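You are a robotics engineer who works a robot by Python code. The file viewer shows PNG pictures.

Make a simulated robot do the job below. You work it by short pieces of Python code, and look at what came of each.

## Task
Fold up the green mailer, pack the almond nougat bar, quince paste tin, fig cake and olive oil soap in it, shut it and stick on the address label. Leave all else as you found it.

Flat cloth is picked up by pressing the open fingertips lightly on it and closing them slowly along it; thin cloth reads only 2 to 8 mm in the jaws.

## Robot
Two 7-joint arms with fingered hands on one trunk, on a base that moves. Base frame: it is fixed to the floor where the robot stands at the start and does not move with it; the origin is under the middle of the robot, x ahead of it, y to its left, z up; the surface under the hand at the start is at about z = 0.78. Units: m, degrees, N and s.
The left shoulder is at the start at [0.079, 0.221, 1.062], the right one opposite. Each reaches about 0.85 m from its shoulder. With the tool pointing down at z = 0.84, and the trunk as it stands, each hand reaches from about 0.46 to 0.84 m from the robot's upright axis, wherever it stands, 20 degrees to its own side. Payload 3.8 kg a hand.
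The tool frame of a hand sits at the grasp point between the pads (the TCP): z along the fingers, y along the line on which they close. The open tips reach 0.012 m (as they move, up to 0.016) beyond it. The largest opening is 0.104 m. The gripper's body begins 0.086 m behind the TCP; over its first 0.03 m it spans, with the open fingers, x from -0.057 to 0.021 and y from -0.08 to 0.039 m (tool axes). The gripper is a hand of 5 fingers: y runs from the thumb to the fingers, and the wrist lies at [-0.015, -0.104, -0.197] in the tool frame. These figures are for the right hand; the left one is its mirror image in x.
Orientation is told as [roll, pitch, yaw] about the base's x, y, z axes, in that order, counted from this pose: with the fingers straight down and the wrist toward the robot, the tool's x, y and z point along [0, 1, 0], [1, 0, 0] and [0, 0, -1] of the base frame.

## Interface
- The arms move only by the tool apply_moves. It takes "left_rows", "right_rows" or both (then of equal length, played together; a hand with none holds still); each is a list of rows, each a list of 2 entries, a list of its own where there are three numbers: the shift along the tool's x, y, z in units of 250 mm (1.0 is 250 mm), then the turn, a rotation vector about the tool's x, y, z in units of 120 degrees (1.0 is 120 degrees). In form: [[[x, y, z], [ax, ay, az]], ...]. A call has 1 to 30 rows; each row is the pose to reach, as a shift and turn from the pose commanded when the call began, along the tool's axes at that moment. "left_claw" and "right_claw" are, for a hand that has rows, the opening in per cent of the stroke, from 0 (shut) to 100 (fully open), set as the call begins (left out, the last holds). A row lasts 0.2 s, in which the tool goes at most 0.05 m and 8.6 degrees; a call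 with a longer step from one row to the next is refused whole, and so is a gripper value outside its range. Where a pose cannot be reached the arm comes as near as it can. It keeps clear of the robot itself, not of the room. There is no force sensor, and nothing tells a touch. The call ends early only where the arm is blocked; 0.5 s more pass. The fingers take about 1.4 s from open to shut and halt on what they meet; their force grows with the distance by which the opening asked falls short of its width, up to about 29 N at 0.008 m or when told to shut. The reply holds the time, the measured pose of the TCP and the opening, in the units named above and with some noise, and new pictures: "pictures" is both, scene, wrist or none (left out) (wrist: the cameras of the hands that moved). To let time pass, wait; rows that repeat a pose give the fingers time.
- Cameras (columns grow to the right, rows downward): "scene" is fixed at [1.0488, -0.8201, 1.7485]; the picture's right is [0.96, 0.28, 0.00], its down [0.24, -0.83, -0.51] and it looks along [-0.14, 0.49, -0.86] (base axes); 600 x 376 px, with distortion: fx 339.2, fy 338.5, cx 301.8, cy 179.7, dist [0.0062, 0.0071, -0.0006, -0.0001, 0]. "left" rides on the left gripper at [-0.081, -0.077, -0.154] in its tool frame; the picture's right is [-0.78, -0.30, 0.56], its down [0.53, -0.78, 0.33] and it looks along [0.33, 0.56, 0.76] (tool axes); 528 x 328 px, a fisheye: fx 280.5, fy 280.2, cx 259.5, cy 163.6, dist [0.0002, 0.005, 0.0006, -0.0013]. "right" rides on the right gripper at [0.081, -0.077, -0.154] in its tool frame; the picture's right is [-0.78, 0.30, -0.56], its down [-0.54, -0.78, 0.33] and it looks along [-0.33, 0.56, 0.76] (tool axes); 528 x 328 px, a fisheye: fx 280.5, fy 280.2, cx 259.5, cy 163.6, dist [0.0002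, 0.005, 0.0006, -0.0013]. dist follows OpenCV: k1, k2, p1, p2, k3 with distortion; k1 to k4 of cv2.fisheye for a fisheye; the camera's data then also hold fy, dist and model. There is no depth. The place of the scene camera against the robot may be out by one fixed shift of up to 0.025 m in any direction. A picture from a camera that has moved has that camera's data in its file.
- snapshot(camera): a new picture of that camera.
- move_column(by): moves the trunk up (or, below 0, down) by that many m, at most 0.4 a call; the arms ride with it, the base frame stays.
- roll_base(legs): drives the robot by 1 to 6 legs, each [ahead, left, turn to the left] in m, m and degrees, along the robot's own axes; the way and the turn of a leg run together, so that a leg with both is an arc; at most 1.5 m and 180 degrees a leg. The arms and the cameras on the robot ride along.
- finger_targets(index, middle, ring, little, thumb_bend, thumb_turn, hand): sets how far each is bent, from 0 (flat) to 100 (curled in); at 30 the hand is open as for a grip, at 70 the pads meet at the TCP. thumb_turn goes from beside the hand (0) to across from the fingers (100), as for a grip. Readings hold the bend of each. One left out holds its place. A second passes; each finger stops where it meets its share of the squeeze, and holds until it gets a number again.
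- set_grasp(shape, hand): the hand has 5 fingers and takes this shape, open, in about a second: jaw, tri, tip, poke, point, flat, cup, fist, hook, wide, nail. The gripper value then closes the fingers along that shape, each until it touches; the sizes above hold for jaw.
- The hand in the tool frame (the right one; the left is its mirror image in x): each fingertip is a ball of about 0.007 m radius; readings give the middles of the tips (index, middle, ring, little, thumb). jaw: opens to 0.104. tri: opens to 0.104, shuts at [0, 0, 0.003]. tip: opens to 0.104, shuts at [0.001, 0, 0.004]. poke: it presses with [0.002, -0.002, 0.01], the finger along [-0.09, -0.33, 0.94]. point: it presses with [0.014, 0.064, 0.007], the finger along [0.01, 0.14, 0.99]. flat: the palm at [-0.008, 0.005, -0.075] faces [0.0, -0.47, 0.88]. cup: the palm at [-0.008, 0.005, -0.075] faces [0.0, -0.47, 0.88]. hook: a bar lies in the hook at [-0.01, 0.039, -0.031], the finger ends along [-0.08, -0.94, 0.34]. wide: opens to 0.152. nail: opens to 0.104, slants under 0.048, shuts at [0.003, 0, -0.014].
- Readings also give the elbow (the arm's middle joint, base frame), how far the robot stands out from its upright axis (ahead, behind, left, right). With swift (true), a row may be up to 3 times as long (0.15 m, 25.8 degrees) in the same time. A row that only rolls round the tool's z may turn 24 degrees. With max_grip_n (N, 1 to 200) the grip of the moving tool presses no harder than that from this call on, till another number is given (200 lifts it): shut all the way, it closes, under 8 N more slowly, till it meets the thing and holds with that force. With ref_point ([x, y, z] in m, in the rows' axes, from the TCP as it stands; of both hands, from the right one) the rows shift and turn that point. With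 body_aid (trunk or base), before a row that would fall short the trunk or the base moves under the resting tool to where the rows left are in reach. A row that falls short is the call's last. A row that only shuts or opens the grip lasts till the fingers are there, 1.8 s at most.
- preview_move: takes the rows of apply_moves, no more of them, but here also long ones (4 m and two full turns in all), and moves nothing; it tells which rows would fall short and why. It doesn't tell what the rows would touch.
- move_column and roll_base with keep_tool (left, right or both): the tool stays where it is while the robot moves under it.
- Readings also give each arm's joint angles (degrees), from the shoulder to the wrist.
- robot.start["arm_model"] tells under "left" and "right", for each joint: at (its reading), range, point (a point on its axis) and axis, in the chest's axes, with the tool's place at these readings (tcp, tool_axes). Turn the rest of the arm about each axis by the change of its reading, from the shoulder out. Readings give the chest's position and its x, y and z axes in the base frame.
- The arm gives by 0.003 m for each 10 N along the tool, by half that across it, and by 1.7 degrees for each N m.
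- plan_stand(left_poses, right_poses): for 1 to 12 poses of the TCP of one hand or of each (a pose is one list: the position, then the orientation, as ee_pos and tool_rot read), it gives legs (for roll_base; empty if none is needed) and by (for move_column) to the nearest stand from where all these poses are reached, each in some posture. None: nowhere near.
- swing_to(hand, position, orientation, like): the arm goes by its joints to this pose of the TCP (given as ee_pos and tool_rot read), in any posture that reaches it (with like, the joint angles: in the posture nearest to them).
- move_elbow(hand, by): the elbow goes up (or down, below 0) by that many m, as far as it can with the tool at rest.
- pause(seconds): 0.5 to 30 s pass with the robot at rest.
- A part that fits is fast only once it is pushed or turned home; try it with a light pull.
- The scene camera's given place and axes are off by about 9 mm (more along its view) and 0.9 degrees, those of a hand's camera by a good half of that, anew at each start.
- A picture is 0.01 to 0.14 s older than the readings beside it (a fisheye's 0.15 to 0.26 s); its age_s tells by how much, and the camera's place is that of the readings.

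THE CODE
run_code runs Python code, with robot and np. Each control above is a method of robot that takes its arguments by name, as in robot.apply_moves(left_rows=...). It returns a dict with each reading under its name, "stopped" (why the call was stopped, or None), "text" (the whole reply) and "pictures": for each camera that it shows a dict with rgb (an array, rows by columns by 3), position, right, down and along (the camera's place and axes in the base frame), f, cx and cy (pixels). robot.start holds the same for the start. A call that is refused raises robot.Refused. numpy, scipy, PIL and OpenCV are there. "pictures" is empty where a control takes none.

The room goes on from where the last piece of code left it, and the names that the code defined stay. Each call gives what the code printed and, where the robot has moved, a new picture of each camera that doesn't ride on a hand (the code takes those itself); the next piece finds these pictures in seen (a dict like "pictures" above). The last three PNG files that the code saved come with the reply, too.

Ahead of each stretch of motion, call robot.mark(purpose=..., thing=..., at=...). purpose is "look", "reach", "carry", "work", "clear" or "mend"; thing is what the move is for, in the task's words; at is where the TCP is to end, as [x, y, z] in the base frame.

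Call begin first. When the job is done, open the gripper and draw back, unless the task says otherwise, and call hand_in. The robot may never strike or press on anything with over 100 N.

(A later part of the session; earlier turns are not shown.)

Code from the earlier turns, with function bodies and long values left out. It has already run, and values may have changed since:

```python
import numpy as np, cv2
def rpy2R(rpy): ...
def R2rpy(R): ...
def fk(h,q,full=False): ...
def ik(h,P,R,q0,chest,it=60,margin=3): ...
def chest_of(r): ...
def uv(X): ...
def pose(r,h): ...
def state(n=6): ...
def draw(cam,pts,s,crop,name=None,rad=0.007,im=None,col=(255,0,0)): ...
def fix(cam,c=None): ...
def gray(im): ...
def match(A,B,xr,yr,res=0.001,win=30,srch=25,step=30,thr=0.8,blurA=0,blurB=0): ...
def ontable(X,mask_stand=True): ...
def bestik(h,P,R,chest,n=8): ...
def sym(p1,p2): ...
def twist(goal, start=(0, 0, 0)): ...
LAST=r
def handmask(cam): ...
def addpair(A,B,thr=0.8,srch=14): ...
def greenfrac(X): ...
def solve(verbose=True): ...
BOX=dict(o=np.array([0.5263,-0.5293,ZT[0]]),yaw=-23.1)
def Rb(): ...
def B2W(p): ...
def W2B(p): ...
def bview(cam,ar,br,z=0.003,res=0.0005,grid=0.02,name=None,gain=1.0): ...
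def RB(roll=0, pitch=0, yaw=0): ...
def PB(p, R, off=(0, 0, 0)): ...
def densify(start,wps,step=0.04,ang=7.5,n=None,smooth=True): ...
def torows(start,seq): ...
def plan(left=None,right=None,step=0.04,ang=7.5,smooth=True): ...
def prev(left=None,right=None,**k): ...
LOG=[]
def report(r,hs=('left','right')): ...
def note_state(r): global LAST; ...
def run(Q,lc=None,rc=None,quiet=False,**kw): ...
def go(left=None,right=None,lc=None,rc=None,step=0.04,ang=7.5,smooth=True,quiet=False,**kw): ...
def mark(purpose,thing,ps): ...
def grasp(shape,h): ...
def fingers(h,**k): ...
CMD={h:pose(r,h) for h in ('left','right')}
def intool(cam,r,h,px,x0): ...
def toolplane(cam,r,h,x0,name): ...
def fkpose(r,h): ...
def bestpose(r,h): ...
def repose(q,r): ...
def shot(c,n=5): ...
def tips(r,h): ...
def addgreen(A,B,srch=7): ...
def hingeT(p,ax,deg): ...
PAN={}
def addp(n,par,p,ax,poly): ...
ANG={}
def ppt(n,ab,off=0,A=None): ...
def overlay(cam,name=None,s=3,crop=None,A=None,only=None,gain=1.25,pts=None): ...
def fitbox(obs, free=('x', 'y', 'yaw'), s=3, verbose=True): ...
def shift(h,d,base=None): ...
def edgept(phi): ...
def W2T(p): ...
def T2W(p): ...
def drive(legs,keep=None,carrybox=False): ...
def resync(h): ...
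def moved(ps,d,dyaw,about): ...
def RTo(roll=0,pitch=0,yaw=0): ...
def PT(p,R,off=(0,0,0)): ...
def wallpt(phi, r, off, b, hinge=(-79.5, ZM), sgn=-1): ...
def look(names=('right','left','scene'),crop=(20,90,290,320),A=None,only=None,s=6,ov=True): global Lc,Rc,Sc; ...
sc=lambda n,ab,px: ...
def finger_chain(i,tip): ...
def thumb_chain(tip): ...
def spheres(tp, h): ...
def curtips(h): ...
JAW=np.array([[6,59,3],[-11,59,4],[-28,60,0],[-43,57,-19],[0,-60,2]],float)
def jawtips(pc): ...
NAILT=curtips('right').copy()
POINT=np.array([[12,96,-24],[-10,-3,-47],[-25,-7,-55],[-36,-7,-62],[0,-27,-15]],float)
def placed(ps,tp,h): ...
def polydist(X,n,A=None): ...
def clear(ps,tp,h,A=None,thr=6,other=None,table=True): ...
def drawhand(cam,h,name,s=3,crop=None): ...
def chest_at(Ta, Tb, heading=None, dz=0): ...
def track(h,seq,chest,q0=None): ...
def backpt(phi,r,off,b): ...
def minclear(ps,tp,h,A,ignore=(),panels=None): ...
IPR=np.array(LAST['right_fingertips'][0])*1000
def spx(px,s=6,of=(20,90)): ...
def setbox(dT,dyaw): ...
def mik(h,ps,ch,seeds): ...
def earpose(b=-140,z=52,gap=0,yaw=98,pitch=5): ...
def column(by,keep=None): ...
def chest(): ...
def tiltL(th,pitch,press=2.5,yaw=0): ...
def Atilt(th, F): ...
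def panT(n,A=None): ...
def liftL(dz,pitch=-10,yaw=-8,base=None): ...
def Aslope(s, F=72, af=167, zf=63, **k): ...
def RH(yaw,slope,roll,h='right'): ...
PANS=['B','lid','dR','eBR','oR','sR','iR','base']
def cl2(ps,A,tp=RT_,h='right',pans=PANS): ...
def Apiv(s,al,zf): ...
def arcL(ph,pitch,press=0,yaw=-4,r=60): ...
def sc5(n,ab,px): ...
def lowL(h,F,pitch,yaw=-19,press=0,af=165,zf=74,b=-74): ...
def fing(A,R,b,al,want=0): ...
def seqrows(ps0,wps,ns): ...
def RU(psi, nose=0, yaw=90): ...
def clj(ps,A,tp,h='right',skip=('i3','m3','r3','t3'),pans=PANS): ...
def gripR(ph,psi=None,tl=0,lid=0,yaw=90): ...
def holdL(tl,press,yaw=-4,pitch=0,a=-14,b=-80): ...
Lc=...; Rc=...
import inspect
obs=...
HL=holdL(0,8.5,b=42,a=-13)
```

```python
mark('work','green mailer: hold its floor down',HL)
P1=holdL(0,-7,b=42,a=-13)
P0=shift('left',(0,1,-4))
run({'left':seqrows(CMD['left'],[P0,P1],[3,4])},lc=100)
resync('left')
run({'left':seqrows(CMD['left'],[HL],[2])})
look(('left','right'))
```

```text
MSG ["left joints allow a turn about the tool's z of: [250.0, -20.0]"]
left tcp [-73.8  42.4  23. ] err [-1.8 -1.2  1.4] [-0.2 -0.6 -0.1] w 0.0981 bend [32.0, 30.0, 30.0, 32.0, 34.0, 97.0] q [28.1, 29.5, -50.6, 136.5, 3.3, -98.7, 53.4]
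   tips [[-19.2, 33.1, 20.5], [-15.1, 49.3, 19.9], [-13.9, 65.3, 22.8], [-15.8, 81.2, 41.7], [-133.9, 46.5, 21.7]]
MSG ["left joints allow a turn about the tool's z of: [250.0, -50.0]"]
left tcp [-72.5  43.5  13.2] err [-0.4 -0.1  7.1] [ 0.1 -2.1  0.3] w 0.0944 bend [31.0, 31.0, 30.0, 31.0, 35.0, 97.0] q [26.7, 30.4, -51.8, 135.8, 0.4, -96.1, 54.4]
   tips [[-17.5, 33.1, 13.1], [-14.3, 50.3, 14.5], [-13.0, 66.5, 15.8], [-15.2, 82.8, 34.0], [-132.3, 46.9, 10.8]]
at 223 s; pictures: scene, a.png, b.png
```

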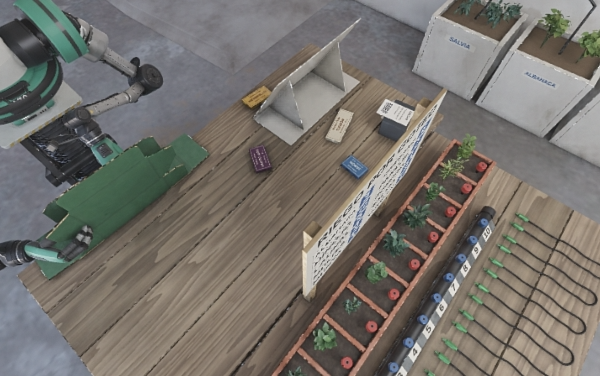

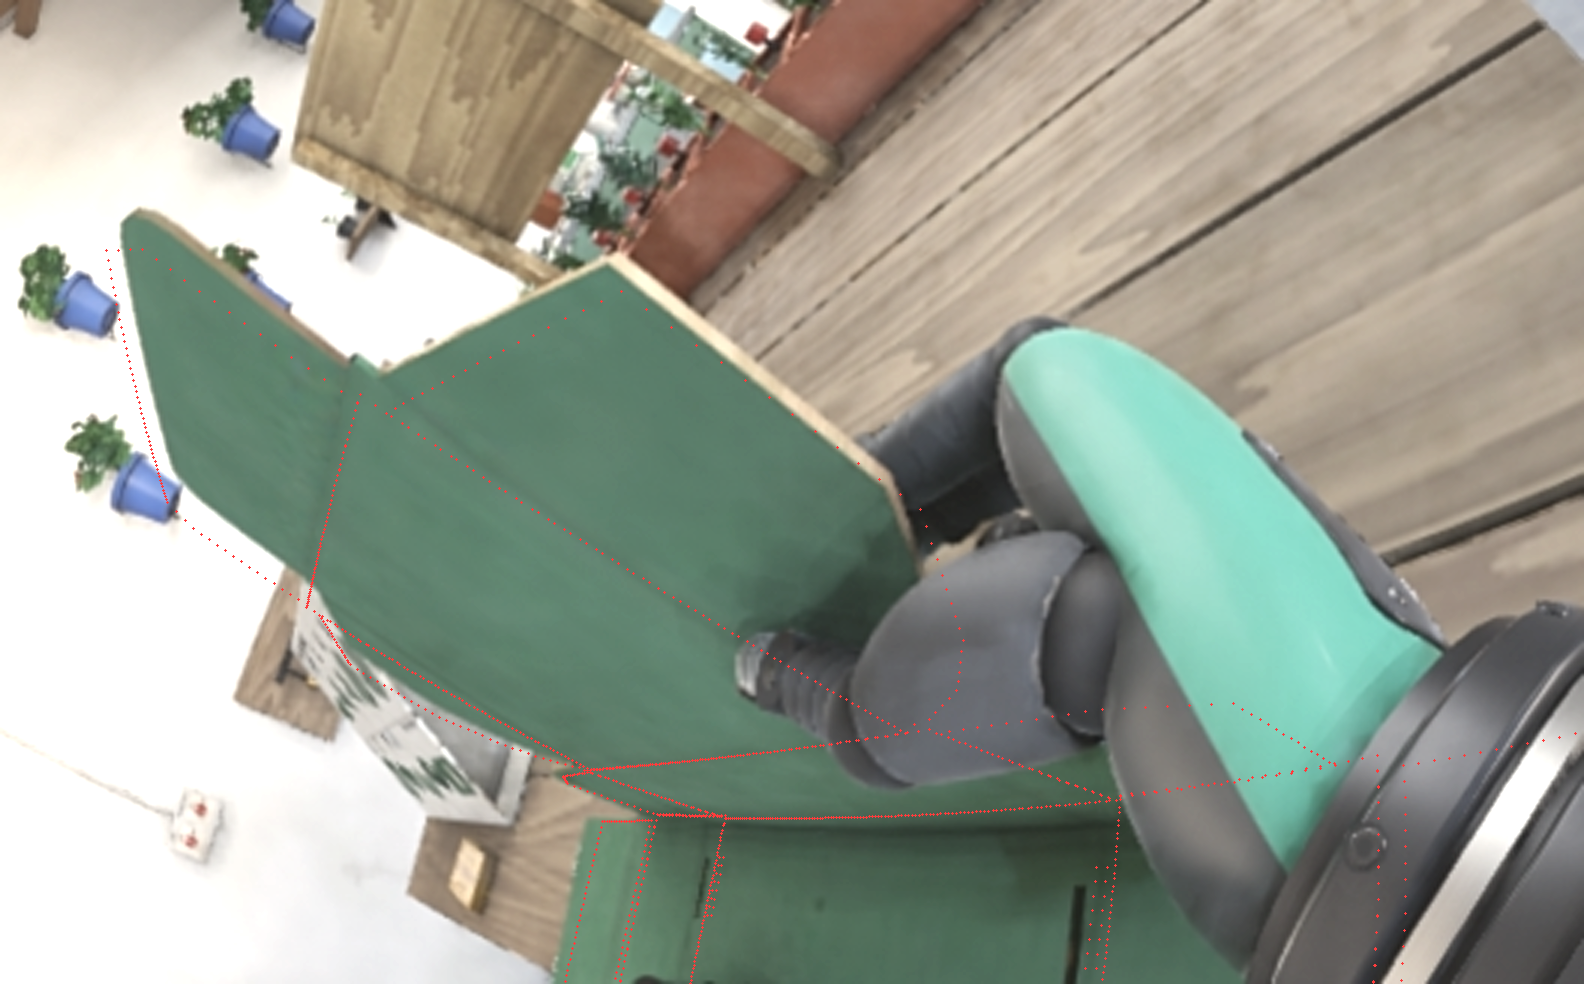

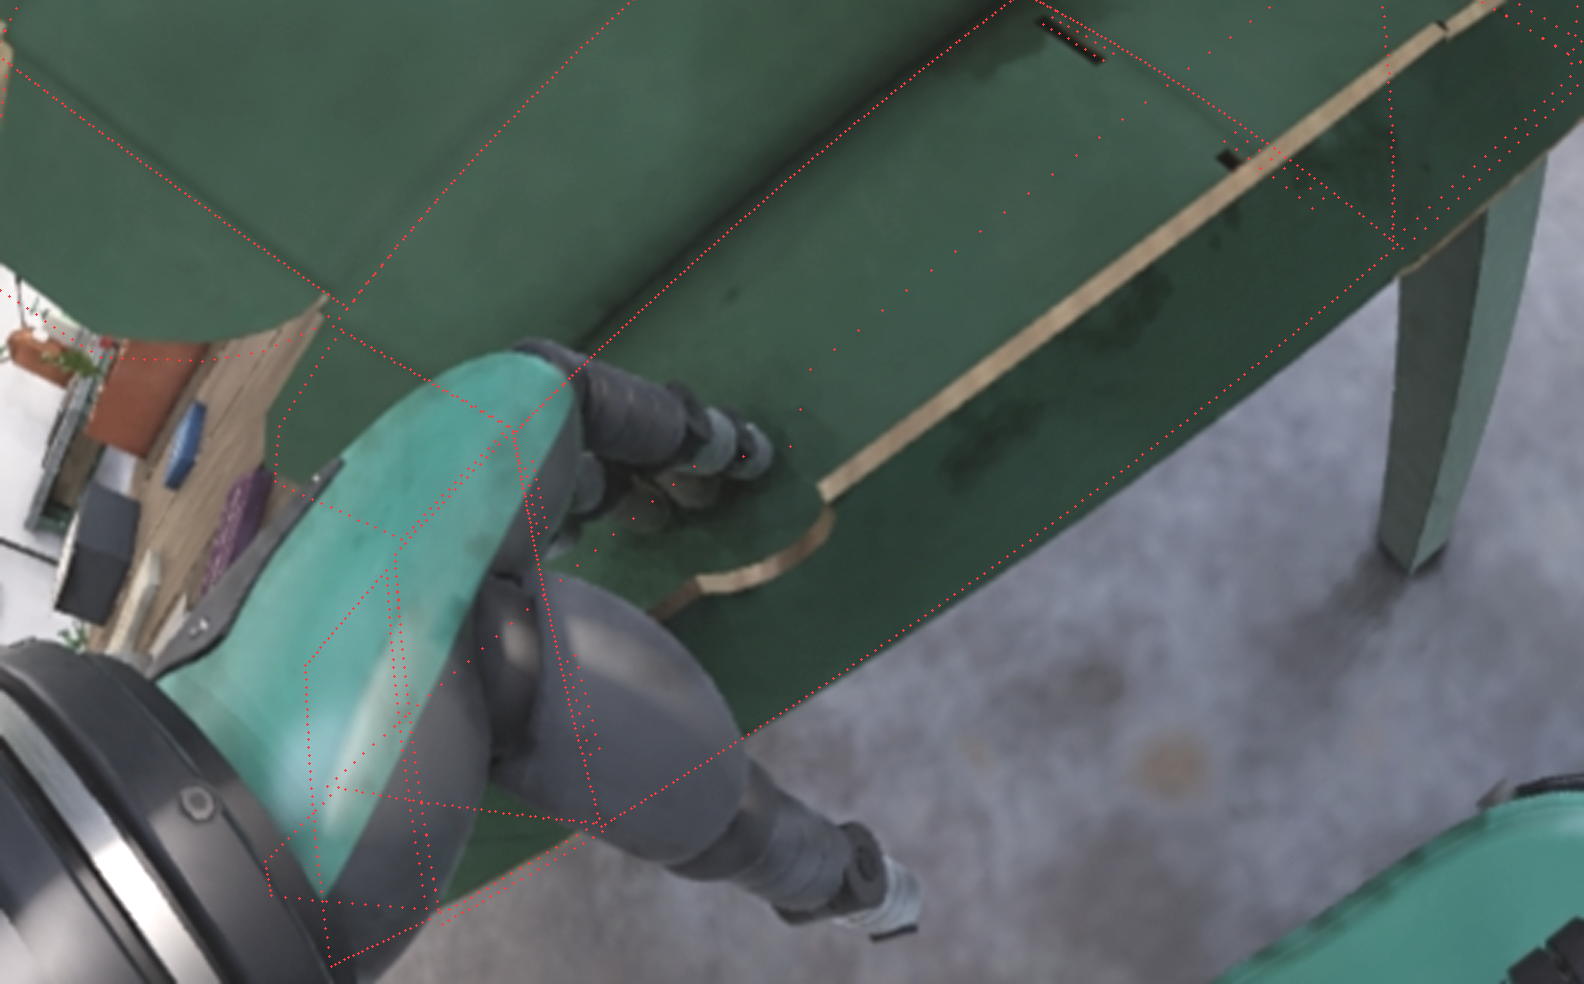

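```python
Sc=shot('scene');overlay(Sc,'c.png',6,(20,90,290,320))
obs=[(Lc,'base',(-79.5,-122.5),(1400,276)),(Lc,'F',(-163,-120.5),(1443,28)),(Lc,'F',(-163,-11),(826,494)),(Lc,'base',(58,-117.5),(1040,20)),(Lc,'base',(26,-117.5),(1102,60)),(Lc,'base',(-26,-117.5),(1221,155)),
(Rc,'base',(58,-117.5),(1079,886)),(Rc,'base',(58,117.5),(706,858)),(Rc,'base',(26,117.5),(697,918))]
B0=dict(o=BOX['o'].copy(),yaw=BOX['yaw'])
fitbox(obs,free=('x','y','yaw','F'))
print(W2T(BOX['o']))
print(type(LOG),len(LOG))
for r in LOG:
    try:
        t=W2T(tips(r,'left'))
        if r['left_grip_width']>0.08 and t[0,2]<18: print(round(r['time_s']),t[:3].round(1).tolist(),r['left_bend'])
    except Exception as e: print(e);break
overlay(Lc,'b.png');
```

```text
{'x': 343.9, 'y': -491.2, 'yaw': -24.3, 'F': 79.2} res px [-3.0, -0.9, 0.6, -6.3, -0.6, 0.6, 0.5, 4.9, 0.1, 4.4, 0.6, 1.2, 2.1, -1.8, 3.0, 0.8, 1.9, -0.0]
[-182.74793334  -36.52338924    0.        ]
<class 'list'> 77
51 [[-112.1, 0.8, 13.4], [-114.6, 64.2, 62.4], [-99.4, 70.0, 69.8]] [30.0, 93.0, 95.0, 96.0, 34.0, 97.0]
55 [[-114.7, 0.4, 13.5], [-115.4, 63.5, 62.2], [-100.2, 69.3, 69.6]] [30.0, 93.0, 95.0, 96.0, 32.0, 100.0]
58 [[-111.5, -34.2, 10.6], [-95.1, -32.5, 12.0], [-79.0, -28.7, 14.3]] [33.0, 31.0, 30.0, 31.0, 33.0, 97.0]
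59 [[-111.0, -39.4, 11.5], [-94.3, -31.6, 10.7], [-78.5, -28.6, 14.5]] [30.0, 31.0, 30.0, 31.0, 29.0, 97.0]
61 [[-110.7, -40.8, 10.3], [-92.6, -38.8, 12.0], [-78.1, -30.0, 13.4]] [30.0, 28.0, 30.0, 31.0, 36.0, 97.0]
71 [[-110.9, -43.4, 12.1], [-93.6, -37.0, 12.3], [-78.3, -32.7, 15.2]] [30.0, 30.0, 30.0, 31.0, 38.0, 97.0]
81 [[-111.5, -44.0, 12.3], [-94.2, -37.7, 12.6], [-78.9, -33.4, 15.4]] [30.0, 30.0, 30.0, 31.0, 38.0, 97.0]
84 [[-111.1, -44.4, 11.9], [-93.9, -38.0, 12.1], [-78.6, -33.7, 14.9]] [30.0, 30.0, 30.0, 31.0, 38.0, 97.0]
94 [[-111.4, -45.1, 11.9], [-94.1, -38.8, 12.1], [-78.8, -34.5, 14.9]] [30.0, 30.0, 30.0, 31.0, 38.0, 97.0]
98 [[-111.9, -44.5, 11.5], [-94.6, -38.2, 11.7], [-79.3, -33.9, 14.5]] [30.0, 30.0, 30.0, 31.0, 38.0, 97.0]
187 [[-73.9, -100.9, 13.1], [-68.1, -85.8, 12.5], [-61.1, -70.8, 16.6]] [31.0, 31.0, 30.0, 32.0, 33.0, 97.0]
208 [[-93.3, -121.7, 12.2], [-85.8, -106.1, 11.9], [-81.6, -90.7, 16.1]] [31.0, 30.0, 30.0, 33.0, 29.0, 97.0]
210 [[-92.5, -121.7, 11.8], [-84.3, -106.0, 11.9], [-80.7, -90.6, 15.6]] [31.0, 30.0, 30.0, 33.0, 35.0, 97.0]
212 [[-91.6, -121.7, 12.2], [-84.3, -105.9, 11.4], [-79.9, -90.6, 16.1]] [31.0, 30.0, 30.0, 32.0, 35.0, 97.0]
222 [[-196.6, -9.5, 13.1], [-193.2, 7.7, 14.5], [-191.6, 23.8, 15.8]] [31.0, 31.0, 30.0, 31.0, 35.0, 97.0]
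at 223 s; pictures: c.png, b.png
```

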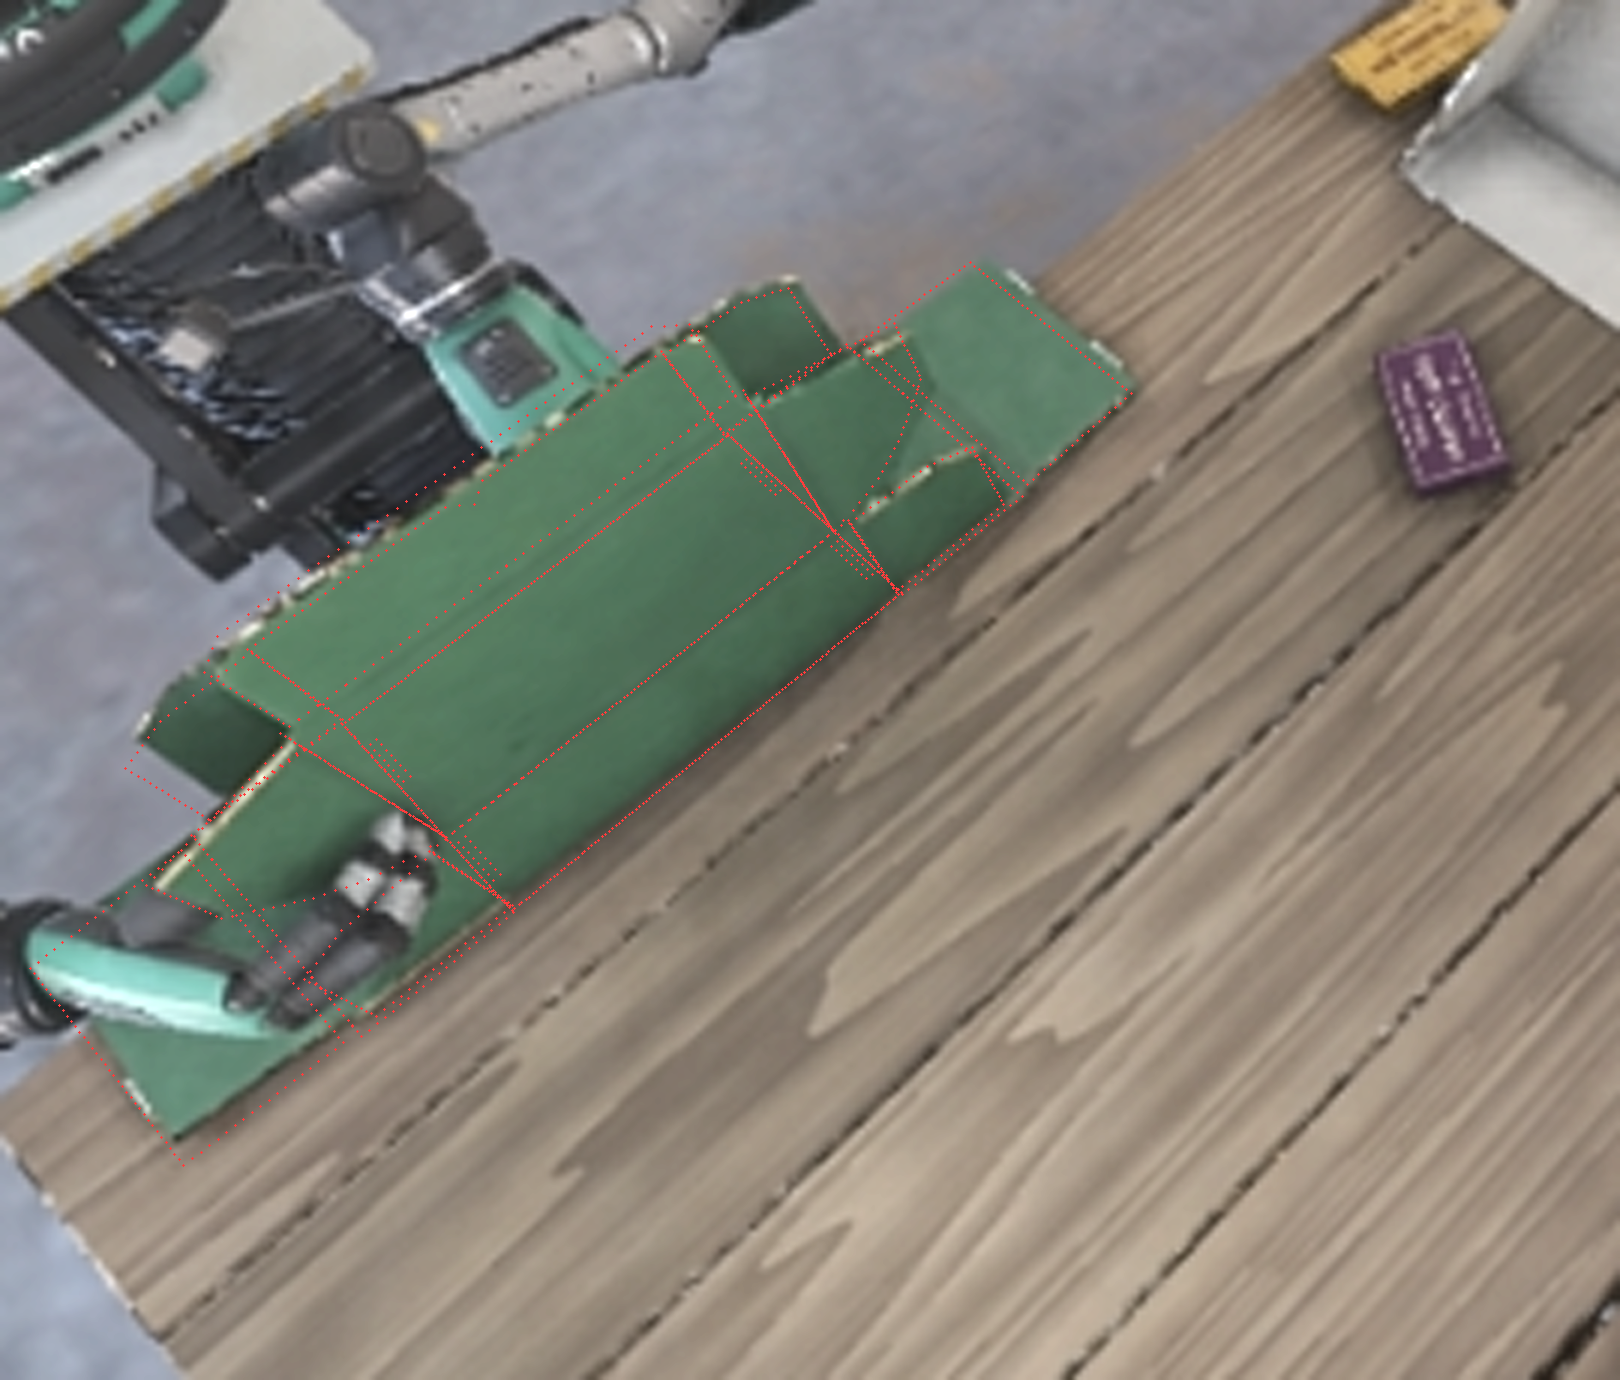

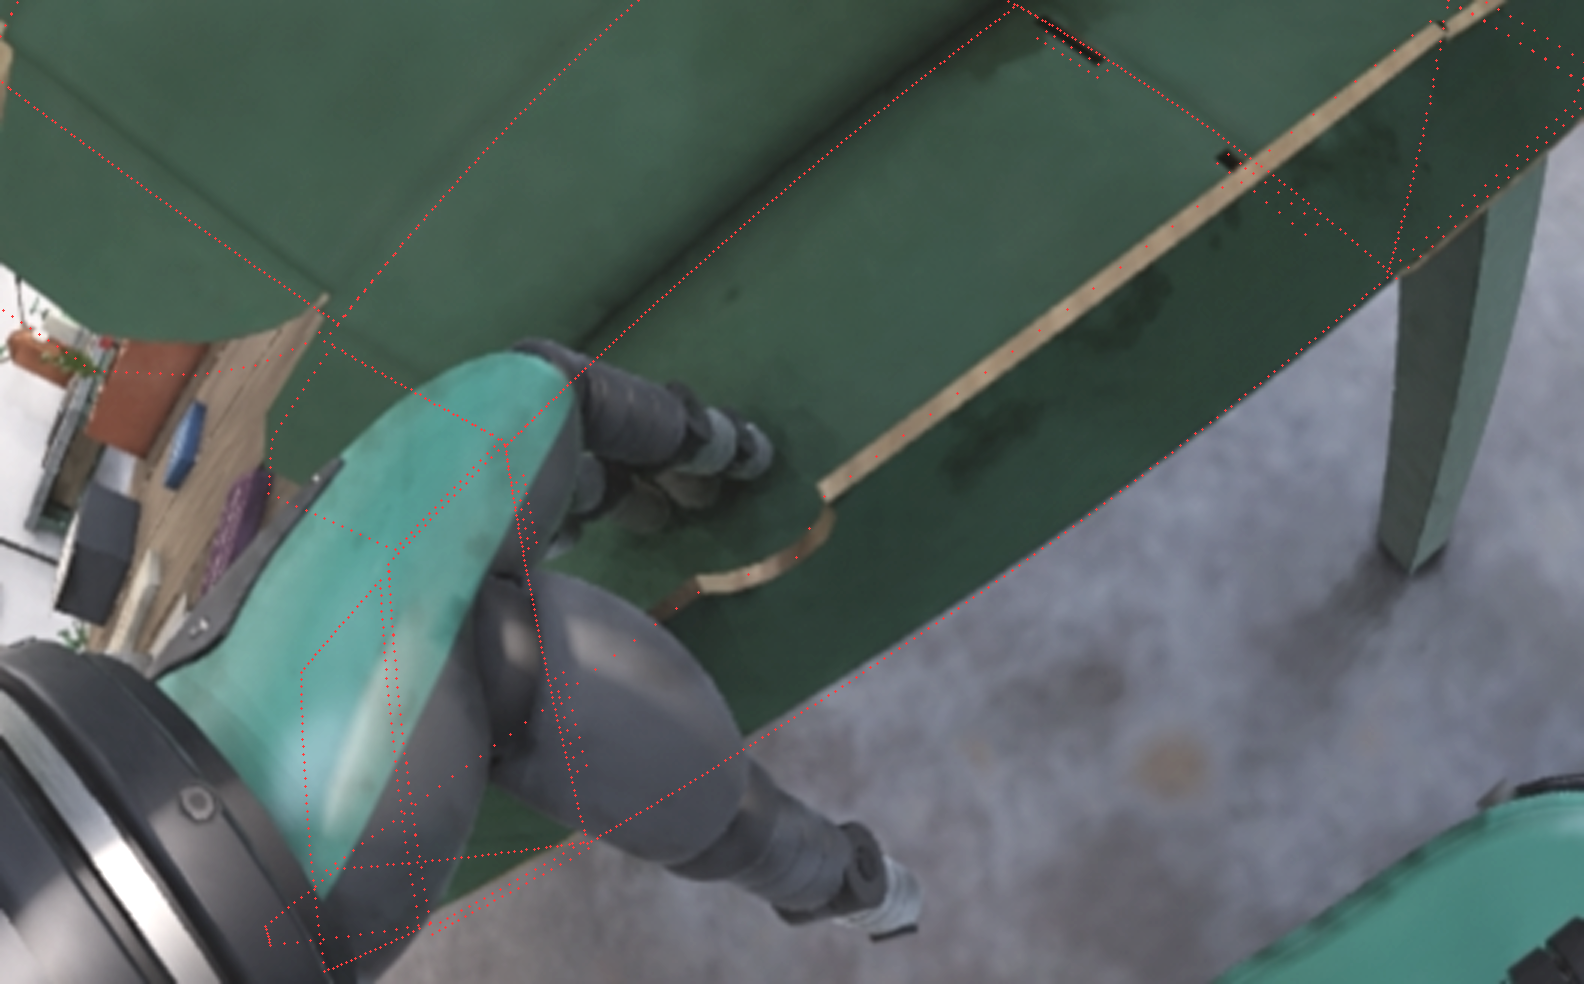

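```python
obs2=obs+[sc('iR',(74,-295),(178,1140)),sc('iL',(74,295),(1140,388)),sc('iL',(-74,295),(982,260)),
(Lc,'lid',(165,112),(326,297)),(Rc,'lid',(310,-112),(383,377)),(Rc,'dR',(286,-187),(617,256)),(Rc,'dR',(230,-187),(888,470)),(Rc,'iL',(74,295),(587,820)),sc('eFR',(-146,-196),(137,740)),sc('eFL',(-146,196),(798,280))]
fitbox(obs2,free=('x','y','yaw','F','ry','rx','tz','B','lid','dR'))
print(W2T(BOX['o']))
overlay(Lc,'b.png');overlay(Rc,'a.png');
print(ppt('base',[(-79.5,0),(-29,0),(79.5,0),(79.5,-122),(79.5,122)]).round(1))
```

```text
{'x': 343.8, 'y': -491.7, 'yaw': -24.8, 'F': 82.6, 'ry': -2.7, 'rx': 0.1, 'tz': 2.0, 'B': 80.5, 'lid': -5.1, 'dR': -2.2} res px [-2.4, 1.6, 0.1, -3.2, 0.3, 0.3, -0.1, 1.1, 0.1, 1.8, 1.4, 0.9, -0.1, -1.4, 0.7, -0.4, 0.3, -0.9, -0.2, 0.7, -0.7, -0.7, -0.2, -0.3, -0.7, -0.1, 0.5, 0.5, -2.6, -2.9, 0.4, 0.3, 2.0, -0.9, -1.8, 0.0, -1.6, -1.1]
[-182.56597981  -37.01578641    0.        ]
[[ -79.5   -0.     0. ]
 [ -29.1   -0.     2.4]
 [  79.3   -0.     7.6]
 [  79.3 -122.     7.5]
 [  79.3  122.     7.7]]
at 223 s; pictures: b.png, a.png
```

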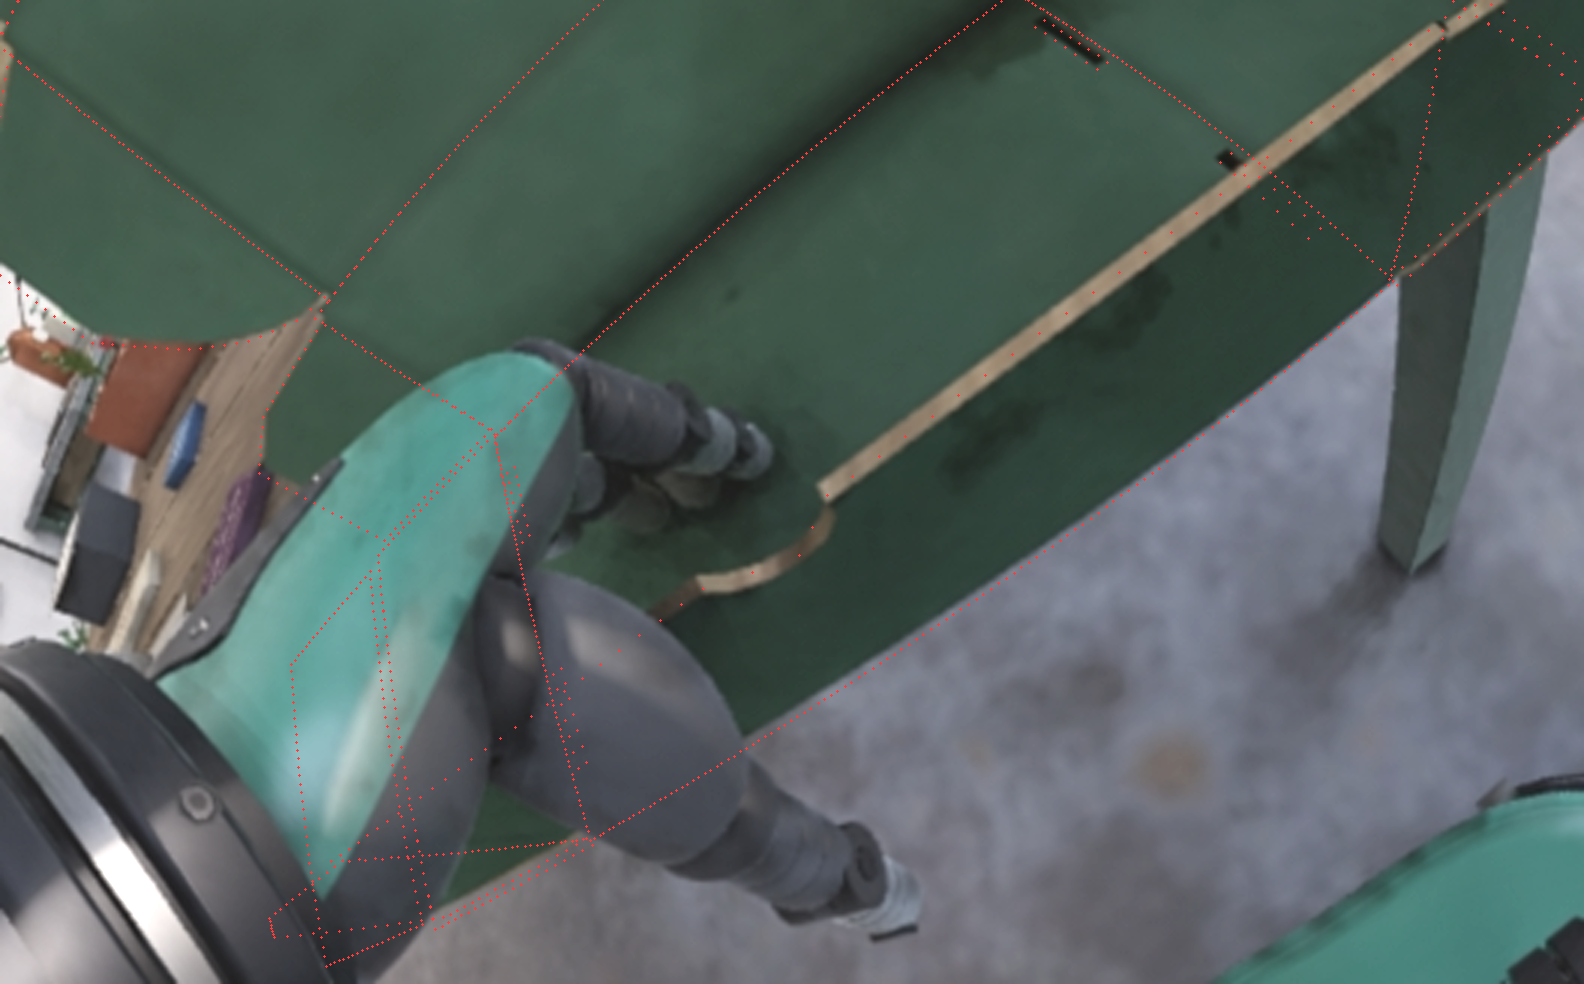

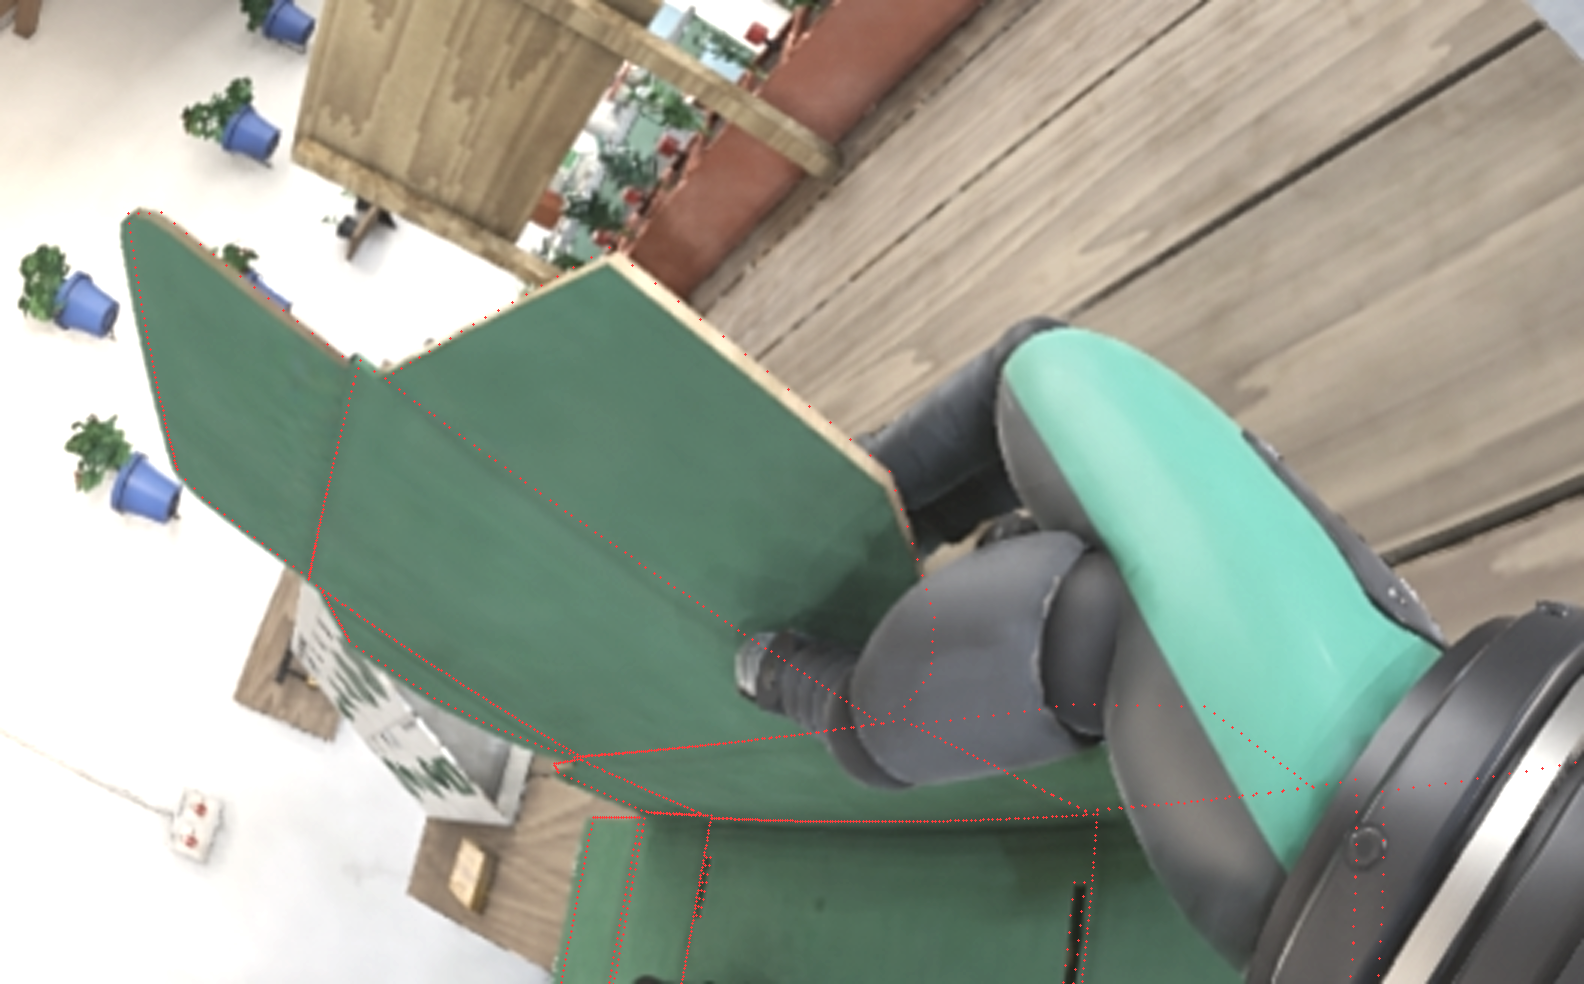

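```python
print('now',clear(bestpose(LAST,'left'),curtips('left'),'left',thr=12))
A0=dict(ANG,ry=0,rx=0,tz=0)
def holdL2(press,yaw=-4,pitch=0,a=-14,b=42,roll=0,off=(2.5,59,3.5)):return PB((a,b,11.5-press),RB(roll,pitch,yaw),off)
for F in (84,90):
  for pitch in (0,5,10,15,20):
    for a in (-20,-14,-5):
        c=clear(holdL2(0,pitch=pitch,a=a),JAW,'left',dict(A0,F=F),thr=30)
        print(F,pitch,a,{k:v for k,v in c.items() if k.endswith('-F')})
ch=chest()
for pitch in (5,10,15,20):print(pitch,track('left',[holdL2(0,pitch=pitch,a=-14)],ch))
print(track('left',[PB((8,45,14),RB(0,0,0))],ch))
print([ (j['range']) for j in robot.start['arm_model']['left']['joints']] if 'joints' in robot.start['arm_model']['left'] else robot.start['arm_model']['left'])
```

```text
now {'i3-base': 1, 'm3-base': 3, 'r3-base': 4, 'palm-F': 11, 't0-F': 1, 'i3-table': 6, 'm3-table': 7, 'r3-table': 8}
84 0 -20 {'r1-F': 17, 't2-F': 29, 'i1-F': 14, 'palm-F': 4, 't0-F': 11, 'm1-F': 17, 'l1-F': 13}
84 0 -14 {'r1-F': 23, 't2-F': 24, 'i1-F': 20, 'palm-F': 7, 't0-F': 5, 'm1-F': 23, 'l1-F': 19}
84 0 -5 {'i1-F': 29, 'palm-F': 12, 't3-F': 28, 't0-F': -4, 't2-F': 15, 'l1-F': 27}
84 5 -20 {'r1-F': 25, 't2-F': 24, 'i1-F': 22, 'palm-F': 12, 't0-F': 7, 'm1-F': 25, 'l1-F': 22}
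84 5 -14 {'i1-F': 27, 'palm-F': 16, 't0-F': 1, 't2-F': 18, 'l1-F': 27}
84 5 -5 {'palm-F': 22, 't2-F': 9, 't0-F': -7, 't3-F': 24}
84 10 -20 {'i1-F': 29, 'palm-F': 21, 't2-F': 17, 't0-F': 4}
84 10 -14 {'palm-F': 25, 't2-F': 11, 't0-F': -1, 't3-F': 29}
84 10 -5 {'t2-F': 2, 't0-F': -6, 't3-F': 20}
84 15 -20 {'palm-F': 30, 't2-F': 11, 't0-F': 4, 't3-F': 30}
84 15 -14 {'t2-F': 5, 't0-F': 0, 't3-F': 24}
84 15 -5 {'t2-F': -3, 't0-F': -4, 't3-F': 15}
84 20 -20 {'t2-F': 8, 't0-F': 6, 't3-F': 24}
84 20 -14 {'t2-F': 3, 't0-F': 2, 't3-F': 18}
84 20 -5 {'t2-F': -4, 't0-F': -1, 't3-F': 9}
90 0 -20 {'r1-F': 9, 'i1-F': 5, 'palm-F': -2, 't0-F': 19, 'm1-F': 9, 'l1-F': 6}
90 0 -14 {'r1-F': 15, 'i1-F': 11, 'palm-F': 2, 't0-F': 13, 'm1-F': 15, 'l1-F': 11}
90 0 -5 {'r1-F': 23, 't2-F': 21, 'i1-F': 20, 'palm-F': 7, 't0-F': 5, 'm1-F': 23, 'l1-F': 19}
90 5 -20 {'r1-F': 17, 'i1-F': 13, 'palm-F': 6, 't0-F': 15, 'm1-F': 16, 'l1-F': 14}
90 5 -14 {'r1-F': 23, 't2-F': 25, 'i1-F': 19, 'palm-F': 10, 't0-F': 9, 'm1-F': 22, 'l1-F': 19}
90 5 -5 {'i1-F': 28, 'palm-F': 16, 't3-F': 29, 't0-F': 1, 't2-F': 16, 'l1-F': 27}
90 10 -20 {'r1-F': 25, 't2-F': 26, 'i1-F': 21, 'palm-F': 14, 't0-F': 11, 'm1-F': 24, 'l1-F': 23}
90 10 -14 {'i1-F': 27, 'palm-F': 19, 't0-F': 6, 'm1-F': 30, 't2-F': 20, 'l1-F': 28}
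90 10 -5 {'palm-F': 25, 't2-F': 11, 't0-F': -1, 't3-F': 25}
90 15 -20 {'i1-F': 29, 'palm-F': 23, 't2-F': 19, 't0-F': 9}
90 15 -14 {'palm-F': 27, 't2-F': 13, 't0-F': 5}
90 15 -5 {'t2-F': 5, 't0-F': 0, 't3-F': 21}
90 20 -20 {'t2-F': 15, 't0-F': 10}
90 20 -14 {'t2-F': 10, 't0-F': 6, 't3-F': 25}
90 20 -5 {'t2-F': 3, 't0-F': 2, 't3-F': 16}
5 [(0, 0, [29, 29, -47, 134, 10, -101, 51])]
10 [(0, 0, [31, 26, -45, 131, 16, -106, 49])]
15 [(0, 0, [34, 23, -43, 128, 20, -110, 48])]
20 [(0, 0, [39, 24, -44, 124, 29, -112, 51])]
[(0, 0, [35, 25, -46, 121, 8, -93, 50])]
{'at': [70.34, 22.32, -24.03, 107.97, 30.55, -114.68, 31.55], 'range': [[-66.0, 170.0], [-23.0, 147.0], [-147.0, 147.0], [2.0, 144.0], [-164.0, 164.0], [-115.0, 115.0], [-172.0, 172.0]], 'point': [[0.0396, 0.1521, 0.0002], [0.0396, 0.2212, 0.0002], [0.116, 0.2544, -0.0271], [0.3075, 0.3209, -0.0667], [0.3531, 0.2783, 0.0227], [0.3892, 0.1722, 0.2155], [0.432, 0.1722, 0.181]], 'axis': [[0.0, -1.0, 0.0001], [0.3361, 0.0, 0.9418], [-0.8712, -0.3798, 0.311], [0.1898, -0.8449, -0.5001], [-0.1619, 0.4754, -0.8647], [-0.3288, -0.8522, -0.407], [-0.7779, -0.0001, 0.6284]], 'slides': [False, False, False, False, False, False, False], 'tcp': [0.5384, 0.1573, 0.0496], 'tool_axes': [[-0.0001, 1.0, 0.0], [0.97, 0.0001, 0.243], [0.243, 0.0, -0.97]]}
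at 223 s; pictures: none, as the robot has not moved
```

```python
pR,RR=bestpose(LAST,'right');g=W2B(pR+RR@np.array([0,0,0.0035]))*1000
gl=(np.linalg.inv(panT('lid'))@np.r_[g,1])[:3];print('grip on lid',gl.round(1))
A1=dict(ANG,ry=0,rx=0,tz=0,B=92,lid=-5)
T0=panT('lid');T1=panT('lid',A1);D=T1@np.linalg.inv(T0)
def applyD(ps,D):
    p=W2B(ps[0])*1000;return (B2W((D[:3,:3]@p+D[:3,3])/1000),Rb()@D[:3,:3]@Rb().T@ps[1])
PR=applyD(CMD['right'],D);print((W2B(PR[0])-W2B(CMD['right'][0]))*1000)
mark('work','green mailer: back wall upright',PR)
run({'right':seqrows(CMD['right'],[PR],[3])})
ANG.update(A1)
look()
```

```text
grip on lid [ 206.3 -120.9    3.4]
[-18.86317661   0.1294075   -3.68834886]
MSG ["right joints allow a turn about the tool's z of: [170.0, -110.0]"]
right tcp [  76.6 -125.1  129. ] err [-6.3 -1.4  1.8] [ 0.  -0.5 -0.2] w 0.0 bend [71.0, 71.0, 71.0, 72.0, 70.0, 100.0] q [13.8, 33.1, -8.1, 102.8, 112.3, -39.9, 14.4]
   tips [[81.5, -122.5, 135.5], [82.3, -120.1, 119.9], [80.6, -125.5, 102.8], [78.6, -137.8, 87.4], [69.8, -123.1, 129.6]]
at 224 s; pictures: scene, a.png, b.png, c.png
```

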